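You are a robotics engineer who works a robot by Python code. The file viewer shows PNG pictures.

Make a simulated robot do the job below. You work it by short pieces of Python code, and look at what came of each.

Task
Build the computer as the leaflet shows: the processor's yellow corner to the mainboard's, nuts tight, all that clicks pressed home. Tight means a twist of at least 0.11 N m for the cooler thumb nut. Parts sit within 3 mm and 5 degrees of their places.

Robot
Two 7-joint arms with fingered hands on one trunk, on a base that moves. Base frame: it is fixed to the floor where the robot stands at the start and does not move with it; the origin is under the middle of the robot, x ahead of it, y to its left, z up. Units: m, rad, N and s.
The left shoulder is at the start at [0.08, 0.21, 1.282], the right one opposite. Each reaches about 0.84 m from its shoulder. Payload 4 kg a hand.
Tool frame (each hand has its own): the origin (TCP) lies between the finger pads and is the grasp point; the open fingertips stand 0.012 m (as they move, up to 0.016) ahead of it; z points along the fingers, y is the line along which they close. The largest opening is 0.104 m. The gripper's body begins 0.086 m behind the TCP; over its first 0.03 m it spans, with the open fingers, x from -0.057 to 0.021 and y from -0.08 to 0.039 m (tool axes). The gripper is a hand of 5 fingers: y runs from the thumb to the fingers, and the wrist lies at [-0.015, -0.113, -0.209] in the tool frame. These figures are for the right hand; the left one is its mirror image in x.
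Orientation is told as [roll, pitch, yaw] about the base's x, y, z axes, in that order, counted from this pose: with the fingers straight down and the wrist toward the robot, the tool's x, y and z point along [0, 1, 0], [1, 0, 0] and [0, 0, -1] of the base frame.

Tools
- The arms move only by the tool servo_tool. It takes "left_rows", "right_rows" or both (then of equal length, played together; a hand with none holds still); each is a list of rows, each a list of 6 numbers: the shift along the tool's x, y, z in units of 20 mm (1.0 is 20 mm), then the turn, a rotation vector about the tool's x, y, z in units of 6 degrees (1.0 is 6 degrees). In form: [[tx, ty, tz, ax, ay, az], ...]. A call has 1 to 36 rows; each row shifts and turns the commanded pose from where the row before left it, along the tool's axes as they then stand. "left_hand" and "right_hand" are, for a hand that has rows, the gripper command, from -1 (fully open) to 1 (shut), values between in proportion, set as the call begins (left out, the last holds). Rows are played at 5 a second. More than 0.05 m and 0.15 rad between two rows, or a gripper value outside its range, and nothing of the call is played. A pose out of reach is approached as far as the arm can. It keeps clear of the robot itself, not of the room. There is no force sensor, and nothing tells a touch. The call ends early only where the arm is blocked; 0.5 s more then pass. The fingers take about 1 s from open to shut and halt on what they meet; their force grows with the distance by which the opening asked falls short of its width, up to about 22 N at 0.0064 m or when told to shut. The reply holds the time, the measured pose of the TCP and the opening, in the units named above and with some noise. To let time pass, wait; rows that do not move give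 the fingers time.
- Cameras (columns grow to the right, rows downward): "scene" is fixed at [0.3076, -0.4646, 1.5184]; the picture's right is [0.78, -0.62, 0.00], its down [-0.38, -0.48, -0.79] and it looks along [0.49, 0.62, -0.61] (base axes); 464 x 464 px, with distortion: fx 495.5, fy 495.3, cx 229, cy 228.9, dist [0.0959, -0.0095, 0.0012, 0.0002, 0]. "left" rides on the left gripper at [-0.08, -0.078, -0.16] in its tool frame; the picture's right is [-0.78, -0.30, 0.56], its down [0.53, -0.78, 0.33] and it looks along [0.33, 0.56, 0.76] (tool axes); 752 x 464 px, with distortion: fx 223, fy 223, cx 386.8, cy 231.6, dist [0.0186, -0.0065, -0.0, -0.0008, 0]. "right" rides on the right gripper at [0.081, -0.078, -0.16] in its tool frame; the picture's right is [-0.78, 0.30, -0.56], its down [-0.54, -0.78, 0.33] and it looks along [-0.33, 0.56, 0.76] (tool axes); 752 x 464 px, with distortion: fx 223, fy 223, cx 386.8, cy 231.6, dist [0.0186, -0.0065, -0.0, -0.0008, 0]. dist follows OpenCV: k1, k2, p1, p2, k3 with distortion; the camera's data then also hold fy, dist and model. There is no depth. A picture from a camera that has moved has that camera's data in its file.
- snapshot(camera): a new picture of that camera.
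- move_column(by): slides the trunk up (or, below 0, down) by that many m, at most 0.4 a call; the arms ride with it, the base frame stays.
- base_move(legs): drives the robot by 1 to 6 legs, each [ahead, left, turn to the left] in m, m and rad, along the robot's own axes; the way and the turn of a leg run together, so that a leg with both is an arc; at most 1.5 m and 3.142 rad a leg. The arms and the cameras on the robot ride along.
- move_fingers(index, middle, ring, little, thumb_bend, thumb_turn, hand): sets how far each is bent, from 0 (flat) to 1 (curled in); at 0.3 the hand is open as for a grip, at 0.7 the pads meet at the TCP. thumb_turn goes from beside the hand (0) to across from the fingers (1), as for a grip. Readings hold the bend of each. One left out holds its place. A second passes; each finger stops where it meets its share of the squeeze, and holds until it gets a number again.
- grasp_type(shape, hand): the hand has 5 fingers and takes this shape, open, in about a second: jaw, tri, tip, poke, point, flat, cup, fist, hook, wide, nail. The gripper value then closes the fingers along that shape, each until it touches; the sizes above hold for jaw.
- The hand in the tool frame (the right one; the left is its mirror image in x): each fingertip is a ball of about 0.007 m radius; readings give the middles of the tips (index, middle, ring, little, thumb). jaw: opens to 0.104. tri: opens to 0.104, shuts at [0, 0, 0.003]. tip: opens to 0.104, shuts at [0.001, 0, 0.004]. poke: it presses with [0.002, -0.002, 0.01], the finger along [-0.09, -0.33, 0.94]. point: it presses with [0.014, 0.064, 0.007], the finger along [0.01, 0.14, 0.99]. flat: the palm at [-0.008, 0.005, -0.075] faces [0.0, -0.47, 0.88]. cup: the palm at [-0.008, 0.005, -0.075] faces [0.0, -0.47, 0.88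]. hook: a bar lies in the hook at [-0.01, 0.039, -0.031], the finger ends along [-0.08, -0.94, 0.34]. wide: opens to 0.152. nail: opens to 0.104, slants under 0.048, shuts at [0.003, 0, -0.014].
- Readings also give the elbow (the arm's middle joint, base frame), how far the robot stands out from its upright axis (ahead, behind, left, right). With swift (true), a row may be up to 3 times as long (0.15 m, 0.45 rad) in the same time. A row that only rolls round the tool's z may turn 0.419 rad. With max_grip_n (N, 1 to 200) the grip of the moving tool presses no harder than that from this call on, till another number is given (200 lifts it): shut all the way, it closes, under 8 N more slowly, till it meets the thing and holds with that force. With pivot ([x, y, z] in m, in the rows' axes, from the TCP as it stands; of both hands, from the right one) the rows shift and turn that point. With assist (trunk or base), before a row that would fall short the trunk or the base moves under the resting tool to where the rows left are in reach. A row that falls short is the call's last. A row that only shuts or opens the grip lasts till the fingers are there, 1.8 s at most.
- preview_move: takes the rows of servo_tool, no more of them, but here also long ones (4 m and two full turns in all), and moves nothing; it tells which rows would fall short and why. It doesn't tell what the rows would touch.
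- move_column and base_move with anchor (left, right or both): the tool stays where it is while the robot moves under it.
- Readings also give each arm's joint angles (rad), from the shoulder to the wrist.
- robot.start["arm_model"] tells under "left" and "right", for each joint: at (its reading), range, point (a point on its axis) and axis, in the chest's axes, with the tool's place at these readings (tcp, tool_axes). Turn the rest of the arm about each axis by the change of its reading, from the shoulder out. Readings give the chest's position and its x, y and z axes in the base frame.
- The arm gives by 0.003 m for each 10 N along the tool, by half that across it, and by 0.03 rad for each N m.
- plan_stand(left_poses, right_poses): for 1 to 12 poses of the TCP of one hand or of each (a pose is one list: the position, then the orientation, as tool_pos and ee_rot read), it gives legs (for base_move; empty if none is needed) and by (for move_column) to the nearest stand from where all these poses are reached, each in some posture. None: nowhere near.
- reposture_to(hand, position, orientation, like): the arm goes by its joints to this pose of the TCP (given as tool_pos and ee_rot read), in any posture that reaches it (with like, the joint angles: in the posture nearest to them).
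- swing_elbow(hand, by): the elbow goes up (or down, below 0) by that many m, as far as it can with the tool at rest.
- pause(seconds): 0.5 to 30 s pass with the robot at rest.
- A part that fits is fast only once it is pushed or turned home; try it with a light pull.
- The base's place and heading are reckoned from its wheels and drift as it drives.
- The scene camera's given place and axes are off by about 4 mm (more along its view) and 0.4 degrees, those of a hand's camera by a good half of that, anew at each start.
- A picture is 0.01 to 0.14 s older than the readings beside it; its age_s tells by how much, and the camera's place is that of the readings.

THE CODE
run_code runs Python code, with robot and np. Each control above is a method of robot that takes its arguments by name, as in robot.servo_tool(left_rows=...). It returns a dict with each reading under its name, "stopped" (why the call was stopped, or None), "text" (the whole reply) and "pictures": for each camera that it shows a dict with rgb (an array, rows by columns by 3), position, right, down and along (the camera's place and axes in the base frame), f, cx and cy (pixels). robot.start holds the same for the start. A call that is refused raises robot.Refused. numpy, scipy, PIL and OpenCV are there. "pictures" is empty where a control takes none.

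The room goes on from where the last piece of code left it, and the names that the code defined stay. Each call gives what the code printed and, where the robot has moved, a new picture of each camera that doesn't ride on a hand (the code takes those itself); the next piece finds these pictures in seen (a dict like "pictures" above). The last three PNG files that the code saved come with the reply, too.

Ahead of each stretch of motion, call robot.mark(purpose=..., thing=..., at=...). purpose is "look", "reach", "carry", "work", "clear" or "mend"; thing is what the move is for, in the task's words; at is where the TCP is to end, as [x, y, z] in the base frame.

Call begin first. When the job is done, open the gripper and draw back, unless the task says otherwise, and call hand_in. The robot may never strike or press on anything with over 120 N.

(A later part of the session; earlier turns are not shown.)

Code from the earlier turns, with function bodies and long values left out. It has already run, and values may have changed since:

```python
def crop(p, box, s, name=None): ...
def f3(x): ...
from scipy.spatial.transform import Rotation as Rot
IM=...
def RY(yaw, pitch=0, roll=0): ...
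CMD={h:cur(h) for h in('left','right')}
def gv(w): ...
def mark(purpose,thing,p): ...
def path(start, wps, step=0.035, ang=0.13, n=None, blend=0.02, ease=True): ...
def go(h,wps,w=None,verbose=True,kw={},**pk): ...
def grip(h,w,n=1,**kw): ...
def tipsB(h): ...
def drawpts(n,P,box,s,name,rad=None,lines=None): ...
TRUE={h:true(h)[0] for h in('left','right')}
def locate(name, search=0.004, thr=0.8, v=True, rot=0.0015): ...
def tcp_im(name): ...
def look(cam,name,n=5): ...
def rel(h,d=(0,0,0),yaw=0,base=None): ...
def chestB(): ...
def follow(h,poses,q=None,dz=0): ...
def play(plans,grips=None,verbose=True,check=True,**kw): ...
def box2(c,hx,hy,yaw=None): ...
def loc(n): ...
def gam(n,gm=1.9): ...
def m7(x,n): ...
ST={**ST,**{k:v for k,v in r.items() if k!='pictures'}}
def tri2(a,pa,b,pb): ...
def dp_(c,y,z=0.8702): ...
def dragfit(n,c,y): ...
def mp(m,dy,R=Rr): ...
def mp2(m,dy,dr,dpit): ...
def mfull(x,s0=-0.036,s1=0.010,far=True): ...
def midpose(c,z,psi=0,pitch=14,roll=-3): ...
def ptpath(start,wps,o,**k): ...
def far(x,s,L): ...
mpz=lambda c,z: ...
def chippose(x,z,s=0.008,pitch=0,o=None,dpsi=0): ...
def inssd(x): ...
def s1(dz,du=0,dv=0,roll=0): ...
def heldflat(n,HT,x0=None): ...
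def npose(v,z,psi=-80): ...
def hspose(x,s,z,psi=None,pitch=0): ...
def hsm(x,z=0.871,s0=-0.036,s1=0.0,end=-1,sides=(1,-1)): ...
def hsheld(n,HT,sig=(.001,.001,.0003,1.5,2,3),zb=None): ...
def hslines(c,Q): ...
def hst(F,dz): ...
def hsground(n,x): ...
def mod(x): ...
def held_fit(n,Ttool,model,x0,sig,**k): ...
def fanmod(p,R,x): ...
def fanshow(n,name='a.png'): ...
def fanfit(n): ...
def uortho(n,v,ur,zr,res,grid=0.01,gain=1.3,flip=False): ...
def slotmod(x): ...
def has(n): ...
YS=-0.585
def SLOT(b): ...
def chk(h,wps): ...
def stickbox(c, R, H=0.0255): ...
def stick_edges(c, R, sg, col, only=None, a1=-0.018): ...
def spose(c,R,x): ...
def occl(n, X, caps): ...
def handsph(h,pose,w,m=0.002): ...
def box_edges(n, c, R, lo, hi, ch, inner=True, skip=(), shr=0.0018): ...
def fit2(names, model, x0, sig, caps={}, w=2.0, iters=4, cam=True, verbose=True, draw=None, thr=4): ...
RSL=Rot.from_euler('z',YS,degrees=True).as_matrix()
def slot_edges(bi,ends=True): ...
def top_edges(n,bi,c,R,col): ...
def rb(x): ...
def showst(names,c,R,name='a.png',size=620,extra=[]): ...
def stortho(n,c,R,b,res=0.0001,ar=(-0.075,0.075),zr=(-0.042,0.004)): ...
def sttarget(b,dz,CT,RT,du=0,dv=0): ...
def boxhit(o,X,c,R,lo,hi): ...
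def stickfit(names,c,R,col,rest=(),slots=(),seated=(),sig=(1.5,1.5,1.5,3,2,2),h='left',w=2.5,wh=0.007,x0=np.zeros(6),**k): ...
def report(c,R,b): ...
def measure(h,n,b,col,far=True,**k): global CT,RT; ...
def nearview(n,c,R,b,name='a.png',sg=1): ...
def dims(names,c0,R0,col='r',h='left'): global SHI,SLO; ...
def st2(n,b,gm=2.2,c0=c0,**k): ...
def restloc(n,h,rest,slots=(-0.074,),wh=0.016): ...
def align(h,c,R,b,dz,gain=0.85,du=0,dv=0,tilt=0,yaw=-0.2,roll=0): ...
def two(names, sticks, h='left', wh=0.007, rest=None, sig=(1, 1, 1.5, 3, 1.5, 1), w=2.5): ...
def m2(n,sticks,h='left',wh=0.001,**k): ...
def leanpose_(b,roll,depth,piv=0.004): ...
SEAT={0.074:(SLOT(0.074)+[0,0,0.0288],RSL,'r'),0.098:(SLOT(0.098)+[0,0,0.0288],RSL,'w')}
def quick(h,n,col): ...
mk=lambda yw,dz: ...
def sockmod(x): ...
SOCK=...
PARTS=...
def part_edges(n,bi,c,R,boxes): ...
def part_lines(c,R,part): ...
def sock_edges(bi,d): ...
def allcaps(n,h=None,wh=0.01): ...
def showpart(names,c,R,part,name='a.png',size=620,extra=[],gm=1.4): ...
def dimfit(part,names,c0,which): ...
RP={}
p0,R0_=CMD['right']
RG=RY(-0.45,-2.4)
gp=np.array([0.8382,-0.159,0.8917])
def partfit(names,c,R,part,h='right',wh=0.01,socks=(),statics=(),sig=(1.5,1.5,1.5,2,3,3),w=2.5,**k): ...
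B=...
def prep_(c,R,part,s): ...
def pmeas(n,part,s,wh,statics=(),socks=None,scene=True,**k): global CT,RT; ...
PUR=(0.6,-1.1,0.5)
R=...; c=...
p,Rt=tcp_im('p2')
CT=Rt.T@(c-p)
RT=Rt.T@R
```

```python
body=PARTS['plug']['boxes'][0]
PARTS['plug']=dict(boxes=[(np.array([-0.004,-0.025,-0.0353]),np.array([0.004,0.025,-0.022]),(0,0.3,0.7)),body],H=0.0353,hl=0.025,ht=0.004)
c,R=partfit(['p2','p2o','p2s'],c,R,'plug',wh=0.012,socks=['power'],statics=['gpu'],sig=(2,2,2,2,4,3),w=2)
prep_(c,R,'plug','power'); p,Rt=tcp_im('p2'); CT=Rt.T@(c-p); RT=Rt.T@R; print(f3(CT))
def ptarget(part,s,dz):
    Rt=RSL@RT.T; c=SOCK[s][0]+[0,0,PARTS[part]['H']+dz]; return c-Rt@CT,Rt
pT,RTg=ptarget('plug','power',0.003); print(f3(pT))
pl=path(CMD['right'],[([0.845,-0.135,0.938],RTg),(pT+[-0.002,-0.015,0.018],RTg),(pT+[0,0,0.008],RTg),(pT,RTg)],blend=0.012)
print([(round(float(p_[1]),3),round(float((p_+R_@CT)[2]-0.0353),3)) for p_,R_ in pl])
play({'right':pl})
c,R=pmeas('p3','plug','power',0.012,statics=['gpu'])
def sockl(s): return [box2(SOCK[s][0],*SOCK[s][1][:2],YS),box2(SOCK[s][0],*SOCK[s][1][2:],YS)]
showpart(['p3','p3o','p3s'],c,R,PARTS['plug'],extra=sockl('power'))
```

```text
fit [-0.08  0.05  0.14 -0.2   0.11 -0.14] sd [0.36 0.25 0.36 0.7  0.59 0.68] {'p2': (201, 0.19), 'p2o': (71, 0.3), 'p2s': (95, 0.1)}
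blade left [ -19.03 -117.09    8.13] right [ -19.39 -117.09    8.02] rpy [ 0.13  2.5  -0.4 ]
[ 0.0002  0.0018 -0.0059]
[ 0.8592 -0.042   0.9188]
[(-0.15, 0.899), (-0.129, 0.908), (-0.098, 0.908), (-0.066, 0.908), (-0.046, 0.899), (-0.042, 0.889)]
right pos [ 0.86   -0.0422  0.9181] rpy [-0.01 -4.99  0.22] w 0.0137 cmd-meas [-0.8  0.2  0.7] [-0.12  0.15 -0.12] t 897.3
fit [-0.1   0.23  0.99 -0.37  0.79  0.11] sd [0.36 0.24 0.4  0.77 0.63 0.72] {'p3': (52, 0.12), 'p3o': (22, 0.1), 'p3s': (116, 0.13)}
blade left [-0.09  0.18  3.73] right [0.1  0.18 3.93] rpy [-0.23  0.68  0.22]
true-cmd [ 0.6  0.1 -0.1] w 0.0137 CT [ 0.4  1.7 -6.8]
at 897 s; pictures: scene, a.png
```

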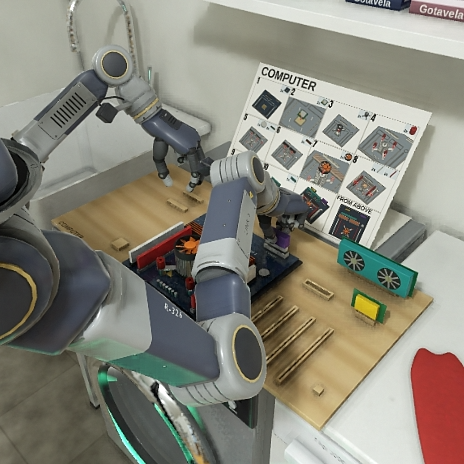

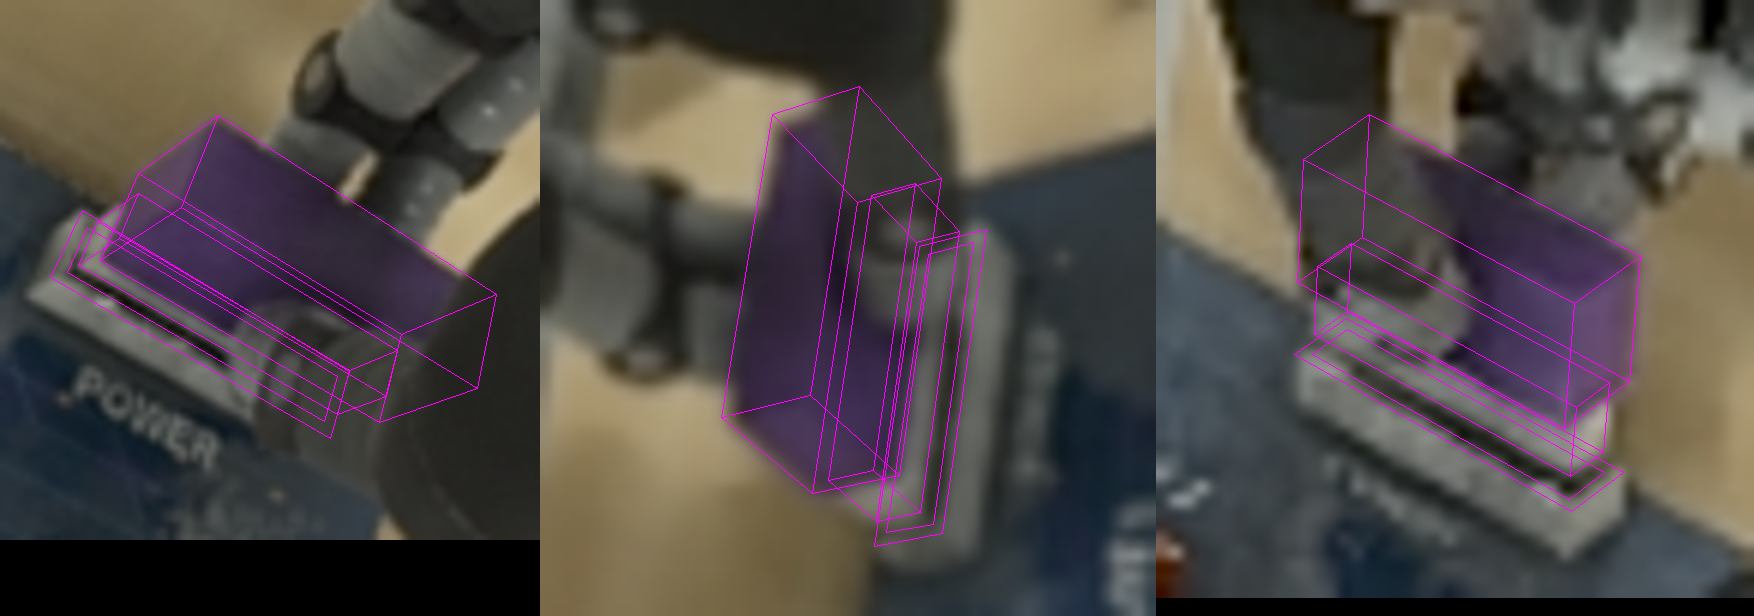

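```python
play({'right':[rel('right',(0,0,-d)) for d in(0.0015,0.0035,0.0055,0.0075)]})
c,R=pmeas('p4','plug','power',0.012,statics=['gpu'])
showpart(['p4','p4o','p4s'],c,R,PARTS['plug'],extra=sockl('power'))
```

```text
right pos [ 0.8597 -0.0422  0.9139] rpy [ 0.08 -5.19  0.2 ] w 0.0136 cmd-meas [-0.5  0.2 -2.6] [-0.2   0.35 -0.11] t 898.4
fit [-0.41  0.04  0.35 -0.06 -1.12 -0.  ] sd [0.38 0.26 0.46 0.81 0.67 0.75] {'p4': (36, 0.17), 'p4o': (20, 0.21), 'p4s': (112, 0.18)}
blade left [ 0.27  0.34 -1.02] right [ 0.5   0.34 -0.84] rpy [-0.2  -0.67  0.27]
true-cmd [0.6 0.2 2.3] w 0.0136 CT [ 0.5  1.4 -7.2]
at 898 s; pictures: scene, a.png
```

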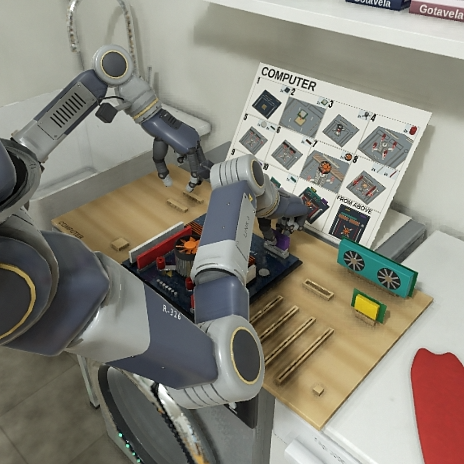

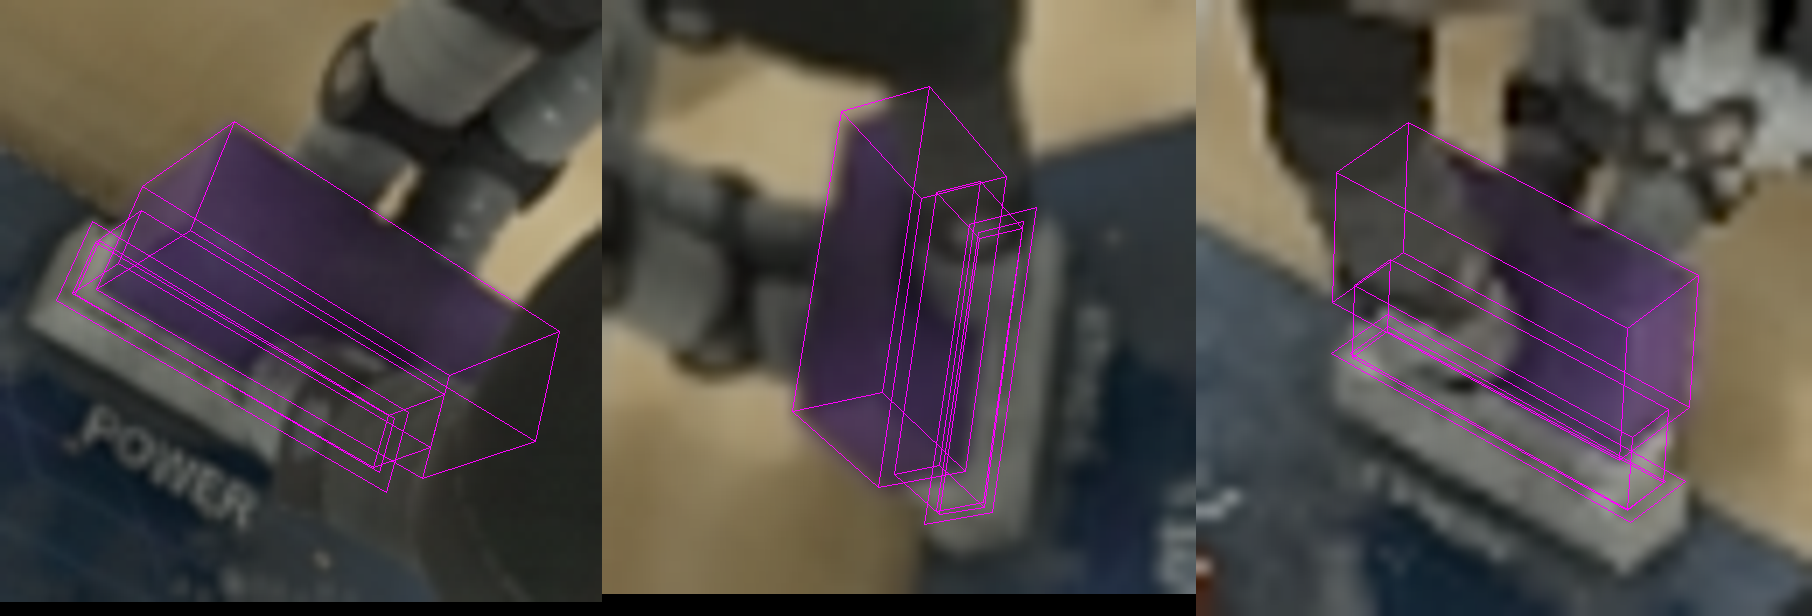

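```python
mark('work','purple plug',SOCK['power'][0]+[0,0,0.017])
play({'right':[rel('right',(0,0,-0.009*f)) for f in(0.1,0.35,0.7,1.0)]},{'right':1.0},max_grip_n=200)
c,R=pmeas('p5','plug','power',0.012,statics=['gpu'],w=3)
showpart(['p5','p5o','p5s'],c,R,PARTS['plug'],extra=sockl('power'))
```

```text
right pos [ 0.8606 -0.0421  0.9101] rpy [ 0.14 -5.49  0.22] w 0.0131 cmd-meas [-1.4  0.1 -7.8] [-0.26  0.65 -0.14] t 899.4
fit [-0.37  0.2   0.16 -0.86 -1.77  0.16] sd [0.39 0.26 0.5  0.82 0.7  0.69] {'p5': (35, 0.19), 'p5o': (15, 0.25), 'p5s': (109, 0.19)}
blade left [ 1.41 -0.14 -4.46] right [ 1.74 -0.13 -3.54] rpy [-1.05 -2.77  0.43]
true-cmd [0.9 0.  8. ] w 0.0131 CT [ 0.7  1.  -7.4]
at 899 s; pictures: scene, a.png
```

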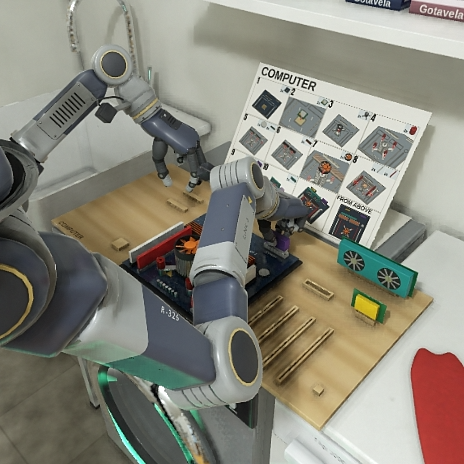

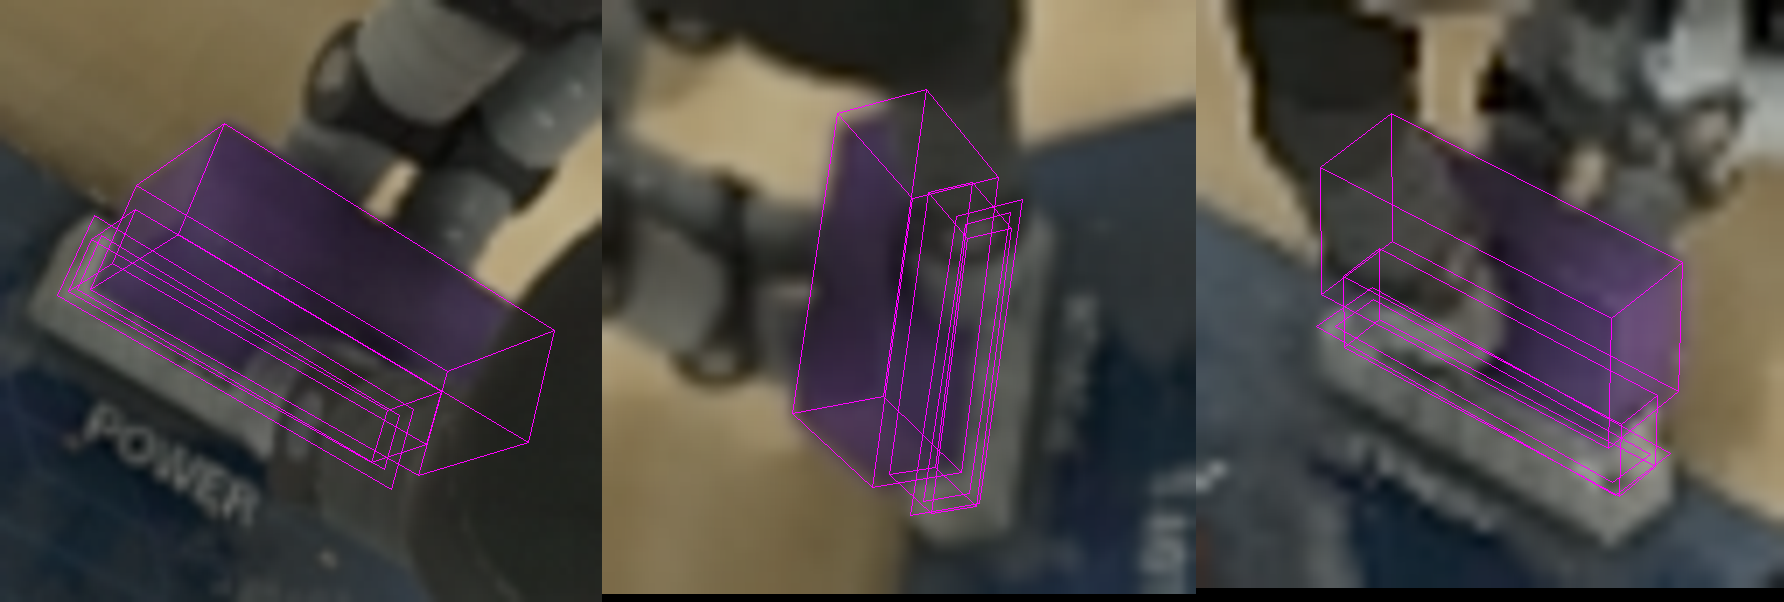

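```python
PARTS['plugb']=dict(boxes=[body],H=0.0353,hl=0.025,ht=0.004)
play({'right':[rel('right',(0,0,-0.011*f)) for f in(0.2,0.5,0.8,1.0)]})
RT=TRUE['right'][1].T@RSL
c,R=pmeas('p6','plugb','power',0.012,statics=['gpu'],w=2.5,sig=(1.5,1.5,1.5,1.5,1.5,2))
showpart(['p6','p6o','p6s'],c,R,PARTS['plugb'],extra=sockl('power')); print(f3(c))
```

```text
right pos [ 0.8599 -0.0425  0.9041] rpy [ 0.27 -5.87  0.32] w 0.0133 cmd-meas [ -0.7   0.4 -12.8] [-0.39  1.03 -0.25] t 900.3
fit [ 0.64 -0.35  1.01 -0.45 -0.24  0.05] sd [0.44 0.27 0.52 1.02 1.14 0.84] {'p6': (26, 0.2), 'p6o': (14, 0.21), 'p6s': (102, 0.14)}
blade left [ 0.33 -0.26 -9.14] right [ 0.36 -0.26 -8.72] rpy [-0.48 -0.21  0.03]
true-cmd [ 0.6 -0.1 13.2] w 0.0133 CT [ 0.3  1.8 -8.3]
[ 0.8607 -0.0418  0.9129]
at 900 s; pictures: scene, a.png
```

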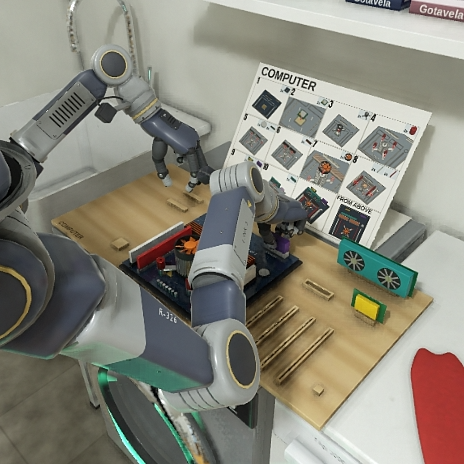

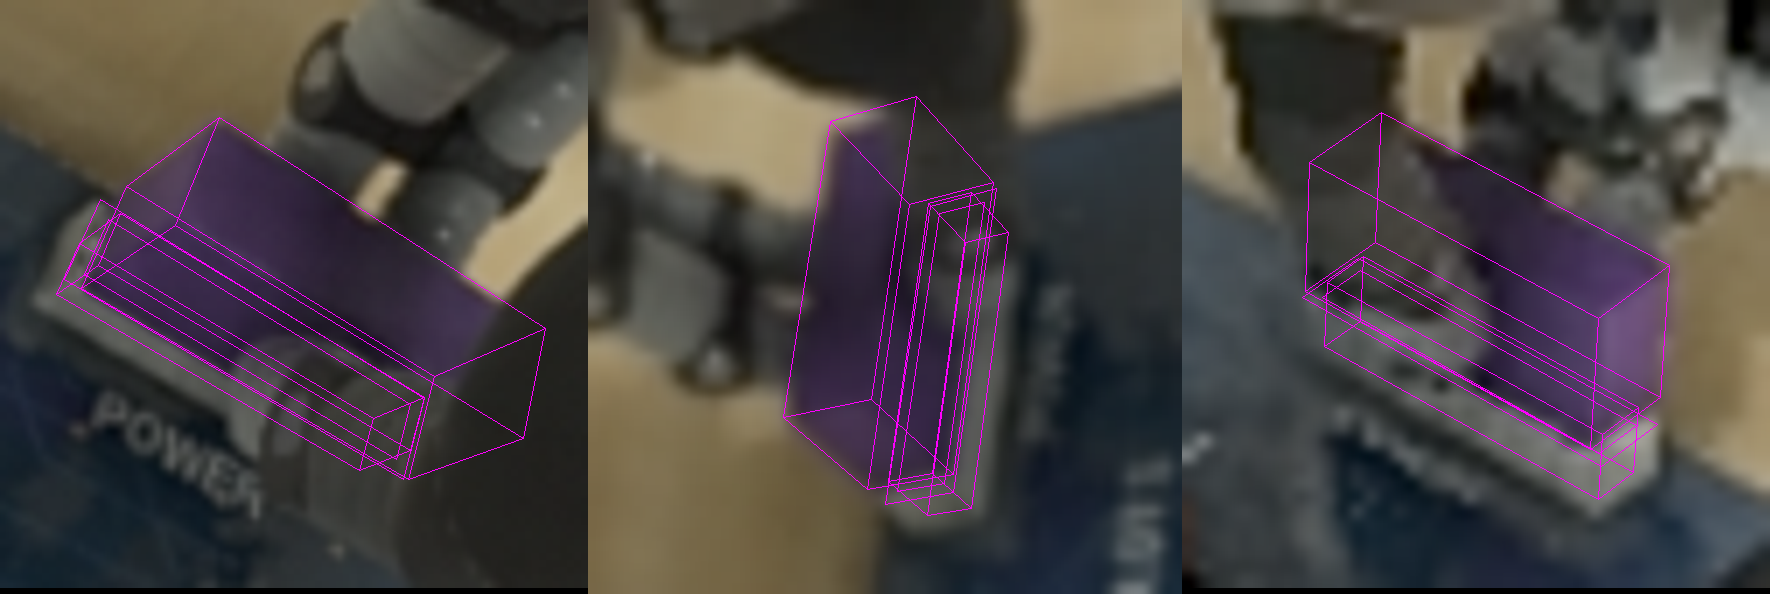

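```python
z0=TRUE['right'][0][2]
play({'right':[rel('right',(0,0,-0.003*f)) for f in(0.5,1.0)]})
c,R=pmeas('p7','plugb','power',0.012,statics=['gpu'],w=2.0,sig=(1.5,1.5,1.5,1.5,1.5,2)); print(f3(c),'hand sank',round((z0-TRUE['right'][0][2])*1e3,2))
```

```text
right pos [ 0.8599 -0.0424  0.9038] rpy [ 0.33 -6.    0.31] w 0.0134 cmd-meas [ -0.6   0.4 -15.5] [-0.46  1.16 -0.25] t 900.8
fit [-0.11 -0.27  0.32  0.64 -0.21  0.34] sd [0.42 0.26 0.49 1.03 1.04 0.84] {'p7': (26, 0.17), 'p7o': (14, 0.18), 'p7s': (103, 0.19)}
blade left [ 0.29  0.02 -8.84] right [ 0.62  0.03 -9.04] rpy [ 0.23 -0.56  0.37]
true-cmd [ 0.6  0.1 15.9] w 0.0134 CT [ 0.1  1.7 -8.5]
[ 0.8606 -0.0419  0.9129] hand sank 0.29
at 901 s; pictures: scene
```

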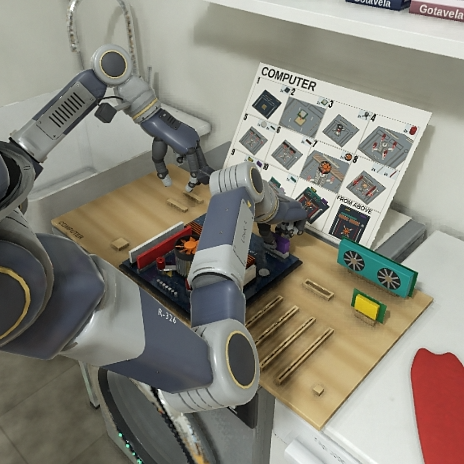

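```python
p0,R0_=CMD['right']; lag=TRUE['right'][0][2]-p0[2]
play({'right':[(p0+[0,0,d],R0_) for d in(lag*0.5,lag+0.0005)]},verbose=False)
play({'right':[rel('right',(0,0,d)) for d in(0.001,0.0025,0.004)]},{'right':1.0},max_grip_n=4)
look('right','p8'); p,Rt=loc('p8'); CT=Rt.T@(c-p); RT=Rt.T@R
c,R=pmeas('p8','plugb','power',0.012,statics=['gpu'],w=2.0,sig=(1.5,1.5,1.5,1.5,1.5,2)); print(f3(c))
showpart(['p8','p8o','p8s'],c,R,PARTS['plugb'],extra=sockl('power'))
```

```text
right pos [ 0.8593 -0.043   0.9077] rpy [ 0.   -4.91  0.22] w 0.0126 cmd-meas [-0.1  1.   1. ] [-0.12  0.08 -0.12] t 902.6
fit [-0.27 -0.04 -0.09  0.33 -0.41 -0.04] sd [0.41 0.26 0.52 0.96 0.9  0.77] {'p8': (28, 0.11), 'p8o': (14, 0.32), 'p8s': (102, 0.19)}
blade left [ 0.29  0.19 -8.78] right [ 0.57  0.19 -9.26] rpy [ 0.56 -0.97  0.32]
true-cmd [-0.  -0.3 -1.5] w 0.0126 CT [ 0.4  1.6 -5.5]
[ 0.8603 -0.042   0.9128]
at 903 s; pictures: scene, a.png
```

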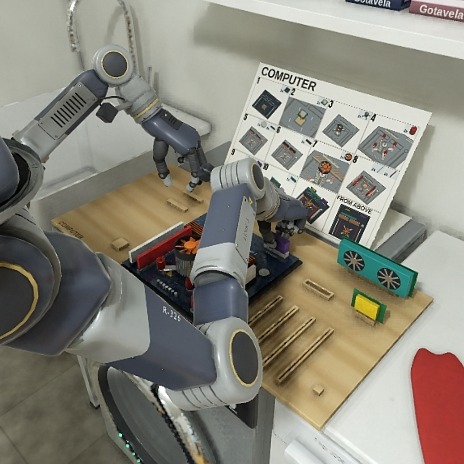

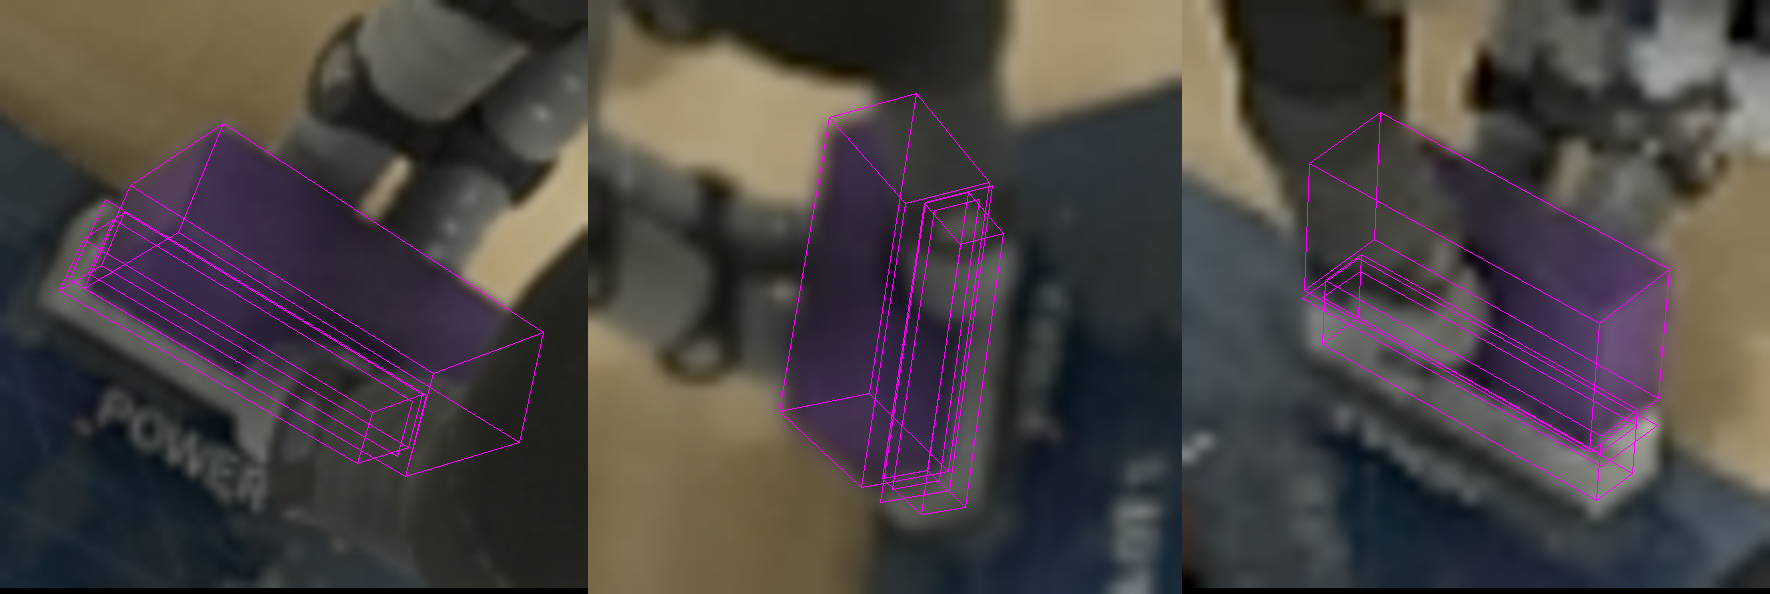

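```python
PLUG_SEAT=(c.copy(),R.copy())
c_,R_=partfit(['f5','R62','R31','R30','h6','h3','p0','R61'],*RP['plug'],'plugb',wh=0.028,cam=False); print('plug at rest, same measure',f3(c_))
CAMP=np.array([-0.08,-0.078,-0.16]); CR=np.array([[-0.78,-0.30,0.56],[0.53,-0.78,0.33],[0.33,0.56,0.76]])
tg=np.array([[0.864,0.123,0.90],[0.864,0.093,0.885],[0.864,0.063,0.94],[0.8275,0.138,0.96],[0.8275,0.11,0.885],[0.8275,-0.01,0.95]])
rng=np.random.default_rng(0); best=[]; cch,Rch=chestB(); sh=np.array([0.31,0.2412,1.2829])
for i in range(60000):
    psi=rng.uniform(-100,-30); ty=rng.uniform(-40,0); tx=rng.uniform(-30,10)
    R_=Rot.from_euler('xy',[tx,ty],degrees=True).as_matrix()@RY(psi); p_=rng.uniform([0.82,0.22,0.93],[0.95,0.36,1.0])
    wr=p_+R_@[0.015,-0.113,-0.209]
    if np.linalg.norm(wr-sh)>0.57 or wr[1]>0.40: continue
    cam=p_+R_@CAMP; D=(tg-cam)@R_@CR.T
    if (D[:,2]<0.05).any() or (np.abs(D[:,1]/D[:,2])>0.92).any() or (np.abs(D[:,0]/D[:,2])>1.4).any(): continue
    if cam[1]<0.285: continue
    S_=handsph('left',(p_,R_),0.03,0.008)
    if (S_[:,0]+S_[:,3]>0.985+(S_[:,2]-0.9)*0.58).any() or (S_[:,1]-S_[:,3]).min()<0.2: continue
    IM['_t']={'position':cam}
    if occl('_t',tg,S_).any(): continue
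    cost=abs(cam[0]-0.85)*3+np.linalg.norm(cam-tg[1])+0.0006*abs(ty)+0.0006*abs(tx)
    best.append((cost,p_,psi,tx,ty,cam,wr))
IM.pop('_t',None); best.sort(key=lambda b:b[0])
for b in best[:8]:
    R_=Rot.from_euler('xy',[b[3],b[4]],degrees=True).as_matrix()@RY(b[2]); s,q,el=follow('left',path(CMD['left'],[(b[1],R_)]))
    print(round(b[0],3),f3(b[1]),np.round(b[2:5]),'cam',f3(b[5]),'wrist',f3(b[6]),s,q,el)
```

```text
fit [ 0.02 -0.02 -0.08 -0.03  0.1   0.09] sd [0.01 0.05 0.04 0.15 0.08 0.05] {'f5': (139, 0.11), 'R62': (93, 0.26), 'R31': (93, 0.12), 'R30': (85, 0.12), 'h6': (108, 0.12), 'h3': (102, 0.12), 'p0': (43, 0.19), 'R61': (86, 0.1)}
plug at rest, same measure [ 0.8383 -0.159   0.8961]
0.427 [0.9342 0.2681 0.9618] [-31. -16.  -5.] cam [0.8131 0.286  1.1138] wrist [0.8309 0.3951 1.1347] ......... [ 0.31  1.01 -0.07  0.6   0.85 -1.17 -0.91] [0.5416 0.3172 1.1055]
0.435 [0.9283 0.2835 0.9899] [-30. -12.  -1.] cam [0.8185 0.2879 1.1512] wrist [0.8361 0.3955 1.1787] ......... [ 0.32  1.06 -0.11  0.64  0.75 -1.27 -0.79] [0.5497 0.3238 1.1197]
0.452 [0.9193 0.2739 0.9525] [-36. -13.  -2.] cam [0.8039 0.2908 1.109 ] wrist [0.8297 0.397  1.1355] ........ [ 0.32  1.   -0.1   0.61  0.83 -1.23 -0.95] [0.5401 0.3209 1.1051]
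0.468 [0.9355 0.2587 0.9397] [-32. -20. -13.] cam [0.7931 0.2871 1.07  ] wrist [0.8098 0.397  1.0872] ......... [ 0.31  0.89 -0.02  0.64  1.   -1.08 -1.12] [0.5217 0.31   1.0798]
0.47 [0.9221 0.2551 0.9936] [-37. -17.  -2.] cam [0.8072 0.2852 1.1484] wrist [0.8366 0.3918 1.1688] ........ [ 0.31  1.05 -0.09  0.63  0.87 -1.3  -0.9 ] [0.5492 0.3193 1.1168]
0.473 [0.9438 0.254  0.9943] [-44. -12. -12.] cam [0.8017 0.2859 1.1242] wrist [0.8364 0.3866 1.1603] ........ [ 0.3   1.04 -0.09  0.63  0.93 -1.21 -1.17] [0.5474 0.317  1.1132]
0.483 [0.9139 0.2405 0.9371] [-44. -18.  -5.] cam [0.7888 0.2881 1.0791] wrist [0.8281 0.3913 1.1001] ........ [ 0.3   0.98 -0.07  0.53  0.99 -1.23 -1.19] [0.5372 0.3142 1.0988]
0.493 [0.9137 0.272  0.9672] [-44.  -7.  -4.] cam [0.7919 0.2872 1.1189] wrist [0.83   0.3851 1.1592] ........ [ 0.32  1.01 -0.15  0.68  0.81 -1.29 -1.04] [0.5405 0.322  1.1062]
at 903 s; pictures: none, as the robot has not moved
```

```python
LPARK=(np.array([0.932,0.268,0.963]),Rot.from_euler('xy',[-16,-5],degrees=True).as_matrix()@RY(-32))
p0,R0_=CMD['right']
mark('clear','purple plug',p0+[0,0,0.03])
play({'right':[(p0,R0_),(p0+[0,0,0.001],R0_),(p0+[0,0,0.012],R0_)]},{'right':gv(0.026)},max_grip_n=200,verbose=False)
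RG=RY(-0.5,-3.0)
gp=np.array([0.8342,-0.259,0.9078])
mark('reach','yellow card',gp)
go('right',[([0.856,-0.055,0.95],RG),([0.838,-0.20,0.955],RG),(gp+[0,0.002,0.04],RG),(gp+[0,0,0.027],RG)],w=0.022,blend=0.015)
look('right','q0'); TRUE['right']=loc('q0'); look('left','q0o'); loc('q0o'); look('scene','q0s')
RP['plugs']=PLUG_SEAT; PARTS['plugs']=PARTS['plugb']
c,R=partfit(['q0','q0o','q0s','n1','n2'],*RP['card'],'card',wh=0.022,statics=['gpu'],sig=(2,1.5,1.5,1,3,1.5))
TRUE['right']=tcp_im('q0'); print('card',f3(c),np.round(Rot.from_matrix(R).as_euler('xyz',degrees=True),2),'true',f3(TRUE['right'][0]),np.round((TRUE['right'][0]-CMD['right'][0])*1e3,1)); print(f3(tipsB('right')))
showpart(['q0','q0o','q0s'],c,R,PARTS['card'])
c_,R_=partfit(['q0','q0o','q0s'],*PLUG_SEAT,'plugb',wh=0.022,statics=['gpu']); prep_(c_,R_,'plugb','power'); print(f3(c_))
showpart(['q0','q0o','q0s'],c_,R_,PARTS['plugb'],'b.png',extra=sockl('power'))
```

```text
right pos [ 0.8335 -0.2616  0.9345] rpy [ 0.13 -3.08 -0.21] w 0.0218 cmd-meas [0.7 2.6 0.3] [-0.13  0.08 -0.29] t 907.0
fit [-1.05  0.28  0.51 -0.21 -0.7  -0.94] sd [0.2  0.15 0.17 0.17 0.23 0.23] {'q0': (188, 0.19), 'q0o': (144, 0.3), 'q0s': (64, 0.18), 'n1': (176, 0.19), 'n2': (155, 0.21)}
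card [ 0.8361 -0.2587  0.9158] [-0.04 -0.97 -0.74] true [ 0.8341 -0.2603  0.9342] [-0.1 -1.3 -0.6]
[[ 0.8526 -0.2507  0.9312]
 [ 0.8519 -0.2689  0.9309]
 [ 0.8239 -0.2858  0.9896]
 [ 0.8233 -0.2961  0.9954]
 [ 0.815  -0.2607  0.9297]]
fit [ 1.15  0.87 -1.11 -1.55  1.16 -0.51] sd [0.2  0.18 0.25 0.38 0.37 0.23] {'q0': (246, 0.11), 'q0o': (127, 0.3), 'q0s': (53, 0.13)}
blade left [  0.96   0.12 -10.54] right [ 0.79  0.13 -9.68] rpy [-0.98  0.19 -0.19]
[ 0.8615 -0.0411  0.9117]
at 907 s; pictures: scene, a.png, b.png
```

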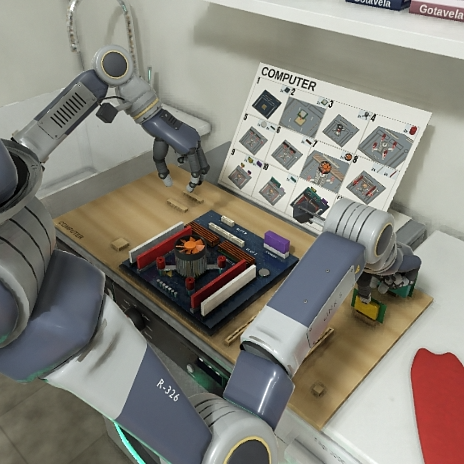

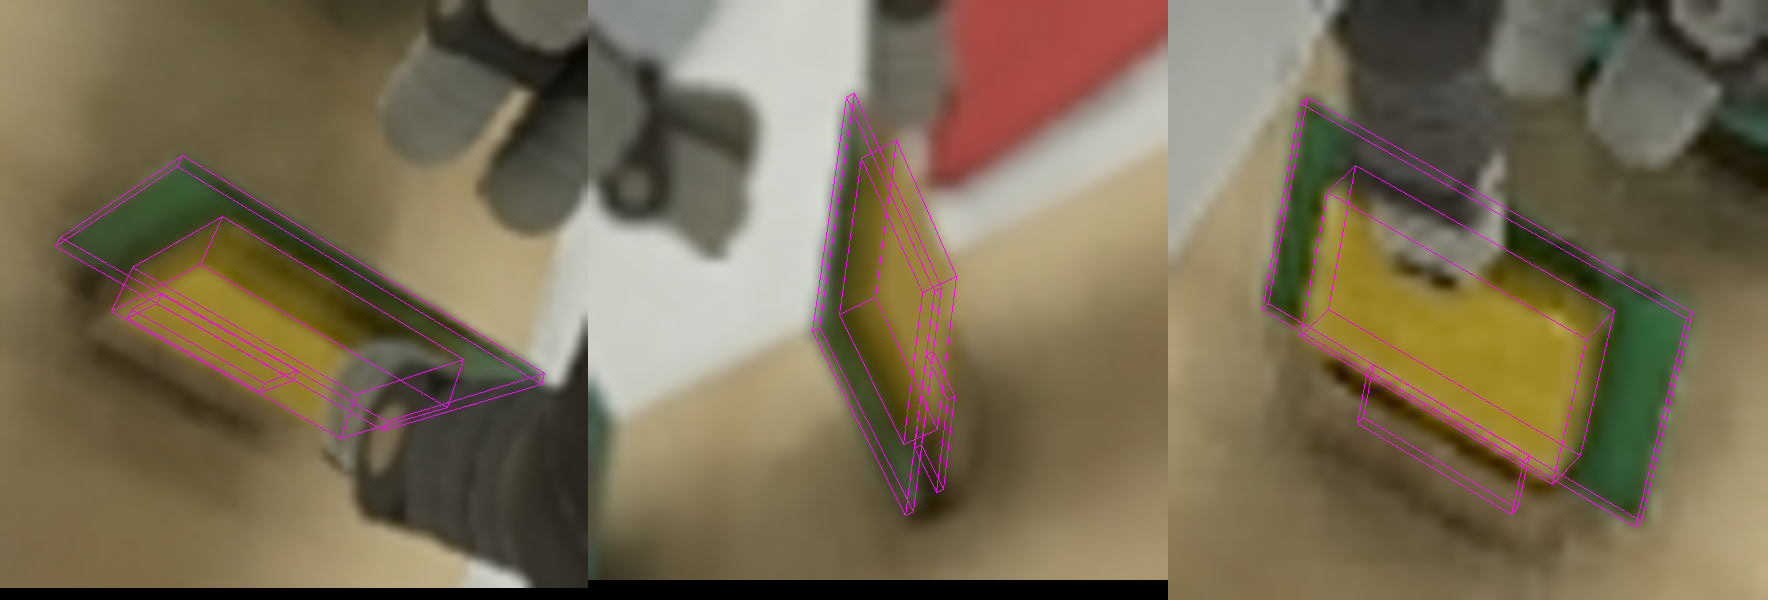

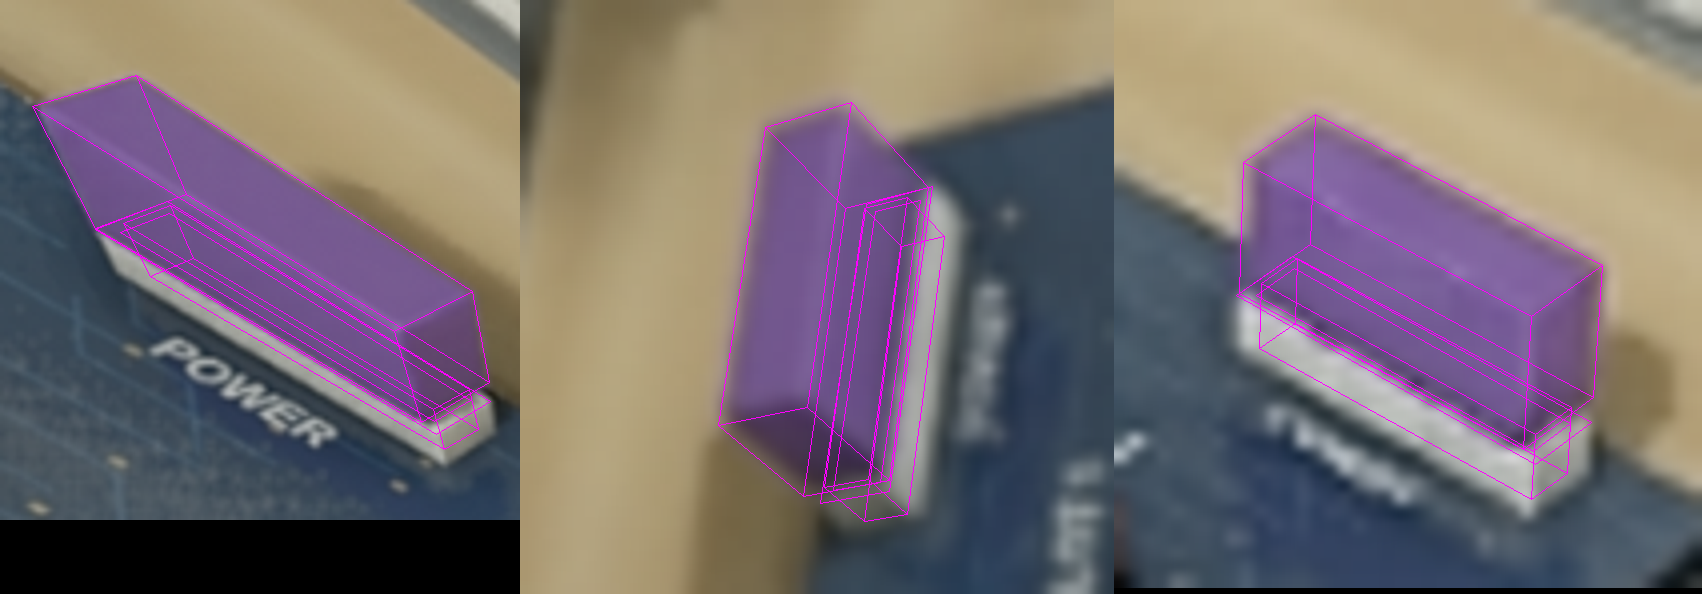

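```python
PLUG_SEAT=(np.array([0.8608,-0.0416,0.9118]),RSL); RP['plugs']=PLUG_SEAT
RP['card']=dimfit('card',['q0','q0s','q0o','n1','n2','n3','n1o'],np.array([0.8361,-0.2587,0.9158]),[[(0,0,1,-1),(0,1,1,1)],[(0,0,2,-1)],[(1,0,0,-1)],[(1,0,1,-1),(1,1,1,1)],[(1,0,2,-1)],[(1,1,2,1)]])
cc=RP['card'][0]; PARTS['card']['H']=float(cc[2]-0.861); thick=-PARTS['card']['boxes'][1][0][0]
gp=np.array([cc[0]+(0.0008-thick)/2,cc[1],cc[2]-0.0075]); print(f3(gp))
d=gp-TRUE['right'][0]; p0=CMD['right'][0]
play({'right':[(p0+d*[min(1,2*f),min(1,2*f),f],RG) for f in(0.2,0.5,0.8,1.0)]},verbose=False)
look('right','q1'); TRUE['right']=loc('q1'); print(f3(TRUE['right'][0]))
grip('right',0.0,n=2,max_grip_n=14)
look('right','q2'); TRUE['right']=loc('q2'); p,Rt=TRUE['right']; CT=Rt.T@(cc-p); RT=Rt.T@RP['card'][1]; print(f3(p),f3(CT))
mark('carry','yellow card',SOCK['s2'][0]+[-0.003,0,0.036])
go('right',[rel('right',(0,0,0.03))],n=4)
c,R=pmeas('q3','card','s2',0.008,statics=['gpu','plugs'],socks=[],w=3,sig=(2.5,1.5,2,2,4,3))
showpart(['q3','q3o','q3s'],c,R,PARTS['card'])
```

```text
card [ 0.8361 -0.2588  0.9158] [ 0.01 -0.09 -0.02  0.04 -0.14  0.17 -0.1   0.01 -0.28 -0.04 -0.18  0.46] [(array([-0.0008, -0.0298, -0.042 ]), array([0.0008, 0.0298, 0.    ])), (array([-0.0078, -0.0201, -0.0346]), array([-0.0008,  0.0201, -0.0052]))] {'q0': 59, 'q0s': 37, 'q0o': 48, 'n1': 120, 'n2': 87, 'n3': 108, 'n1o': 48}
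[ 0.8326 -0.2588  0.9083]
[ 0.8321 -0.2578  0.9085]
right pos [ 0.8319 -0.259   0.9086] rpy [ 0.15 -3.12 -0.21] w 0.0076 cmd-meas [0.8 1.4 0.3] [-0.15  0.12 -0.3 ] t 909.6
[ 0.8322 -0.2583  0.9086] [-0.0005  0.0043 -0.007 ]
right pos [ 0.833  -0.2585  0.9383] rpy [ 0.15 -3.09 -0.22] w 0.0064 cmd-meas [-0.3  1.   0.6] [-0.15  0.09 -0.28] t 910.9
fit [-1.27 -0.38  0.69 -0.04  0.97 -1.41] sd [0.36 0.26 0.4  0.67 0.54 0.65] {'q3': (272, 0.19), 'q3o': (154, 0.3), 'q3s': (82, 0.12)}
blade left [ -25.32 -352.33    4.12] right [ -25.84 -352.32    4.12] rpy [-0.01  0.87 -1.2 ]
true-cmd [ 0.  -0.7  0.1] w 0.0064 CT [-0.7  3.1 -7.5]
at 911 s; pictures: scene, a.png
```

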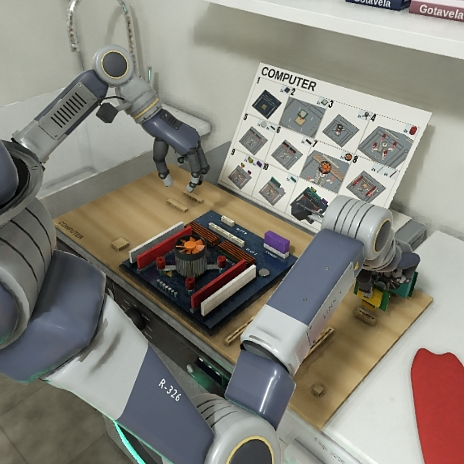

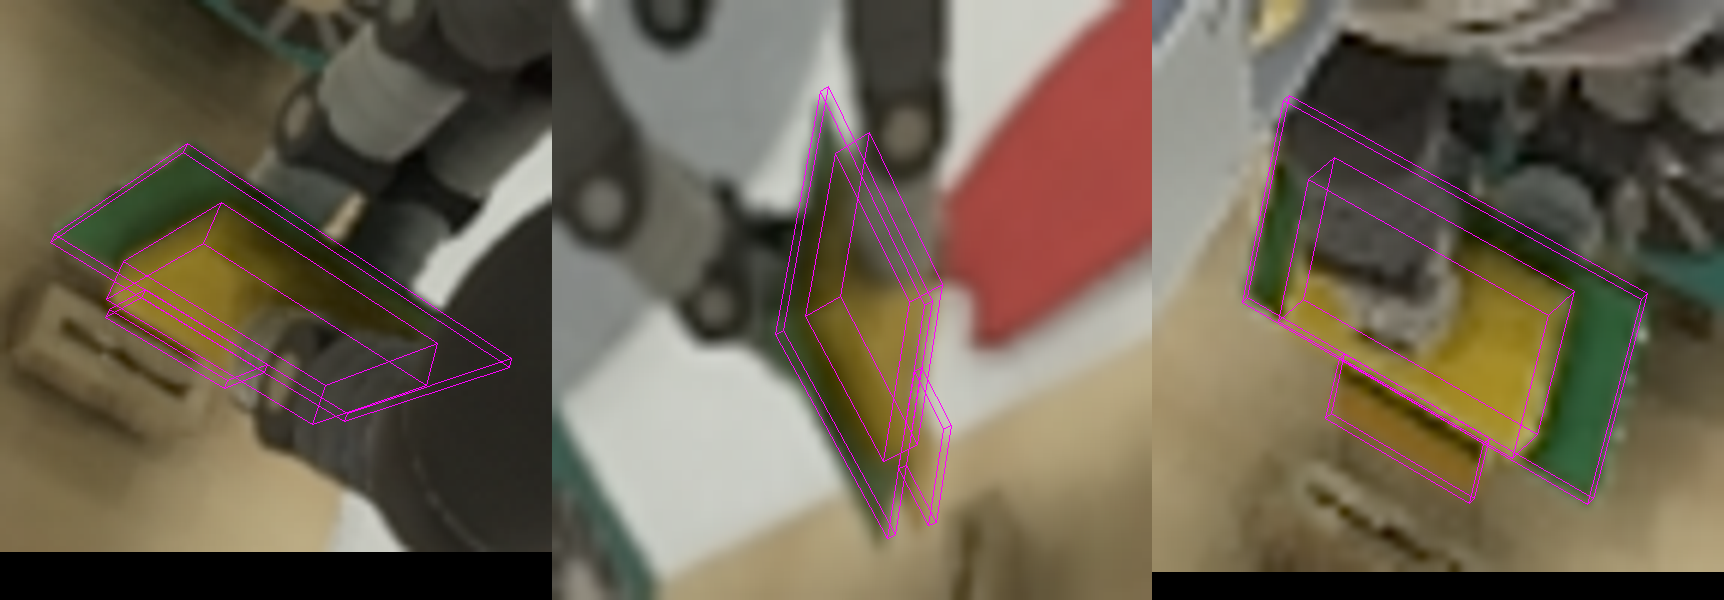

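```python
H_=PARTS['card']['H']; PARTS['cardb']=dict(PARTS['card'])
PARTS['card']=dict(PARTS['card'],boxes=[(np.array([-0.0008,-0.0125,-H_]),np.array([0.0008,0.0125,-0.040]),(0.7,0,-0.7))]+PARTS['cardb']['boxes'])
pT,RTg=ptarget('card','s2',0.0035); print(f3(pT))
pl=path(CMD['right'],[([0.838,-0.22,0.972],RG),([0.85,-0.08,0.982],RTg),([0.858,0.03,0.982],RTg),(pT+[0,-0.004,0.022],RTg),(pT,RTg)],blend=0.018)
print([(round(float(p_[1]),3),round(float((p_+R_@CT)[2]-H_),3)) for p_,R_ in pl])
pleft=path(CMD['left'],[([0.85,0.22,0.995],RY(-48)),LPARK],n=9)
play({'right':pl,'left':pleft})
c,R=pmeas('q4','card','s2',0.008,statics=['plugs'],socks=['s2','s1'],w=3,sig=(2.5,1.5,2,2,4,3))
showpart(['q4','q4o','q4s'],c,R,PARTS['card'],extra=sockl('s2'))
gam('q4o',1.3); crop(IM['_g'],(0,0,752,464),2,'b.png');
```

```text
[0.8612 0.0938 0.9384]
[(-0.248, 0.9), (-0.229, 0.917), (-0.198, 0.926), (-0.163, 0.929), (-0.129, 0.931), (-0.095, 0.934), (-0.06, 0.935), (-0.026, 0.935), (0.008, 0.935), (0.042, 0.93), (0.075, 0.919), (0.091, 0.903), (0.094, 0.891)]
right pos [0.8596 0.0925 0.9385] rpy [ 0.28 -4.02  1.23] w 0.007 cmd-meas [ 1.6  1.3 -0.1] [-0.21  0.01 -0.11] t 914.8
left pos [0.933  0.2678 0.9644] rpy [-11.3  -12.58 -31.11] w 0.0303 cmd-meas [-1.   0.2 -1.4] [ 0.18 -0.22 -0.3 ] t 914.8
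fit [ 0.75 -0.47 -0.65 -0.12 -0.62 -1.94] sd [0.17 0.23 0.31 0.53 0.29 0.27] {'q4': (149, 0.2), 'q4o': (47, 0.23), 'q4s': (61, 0.1)}
blade left [ 0.47 -1.04  3.18] right [-0.35 -1.02  3.12] rpy [ 0.14 -0.57 -1.9 ]
true-cmd [-1.3 -0.6  0.4] w 0.007 CT [-1.2  3.8 -6.7]
at 915 s; pictures: scene, a.png, b.png
```

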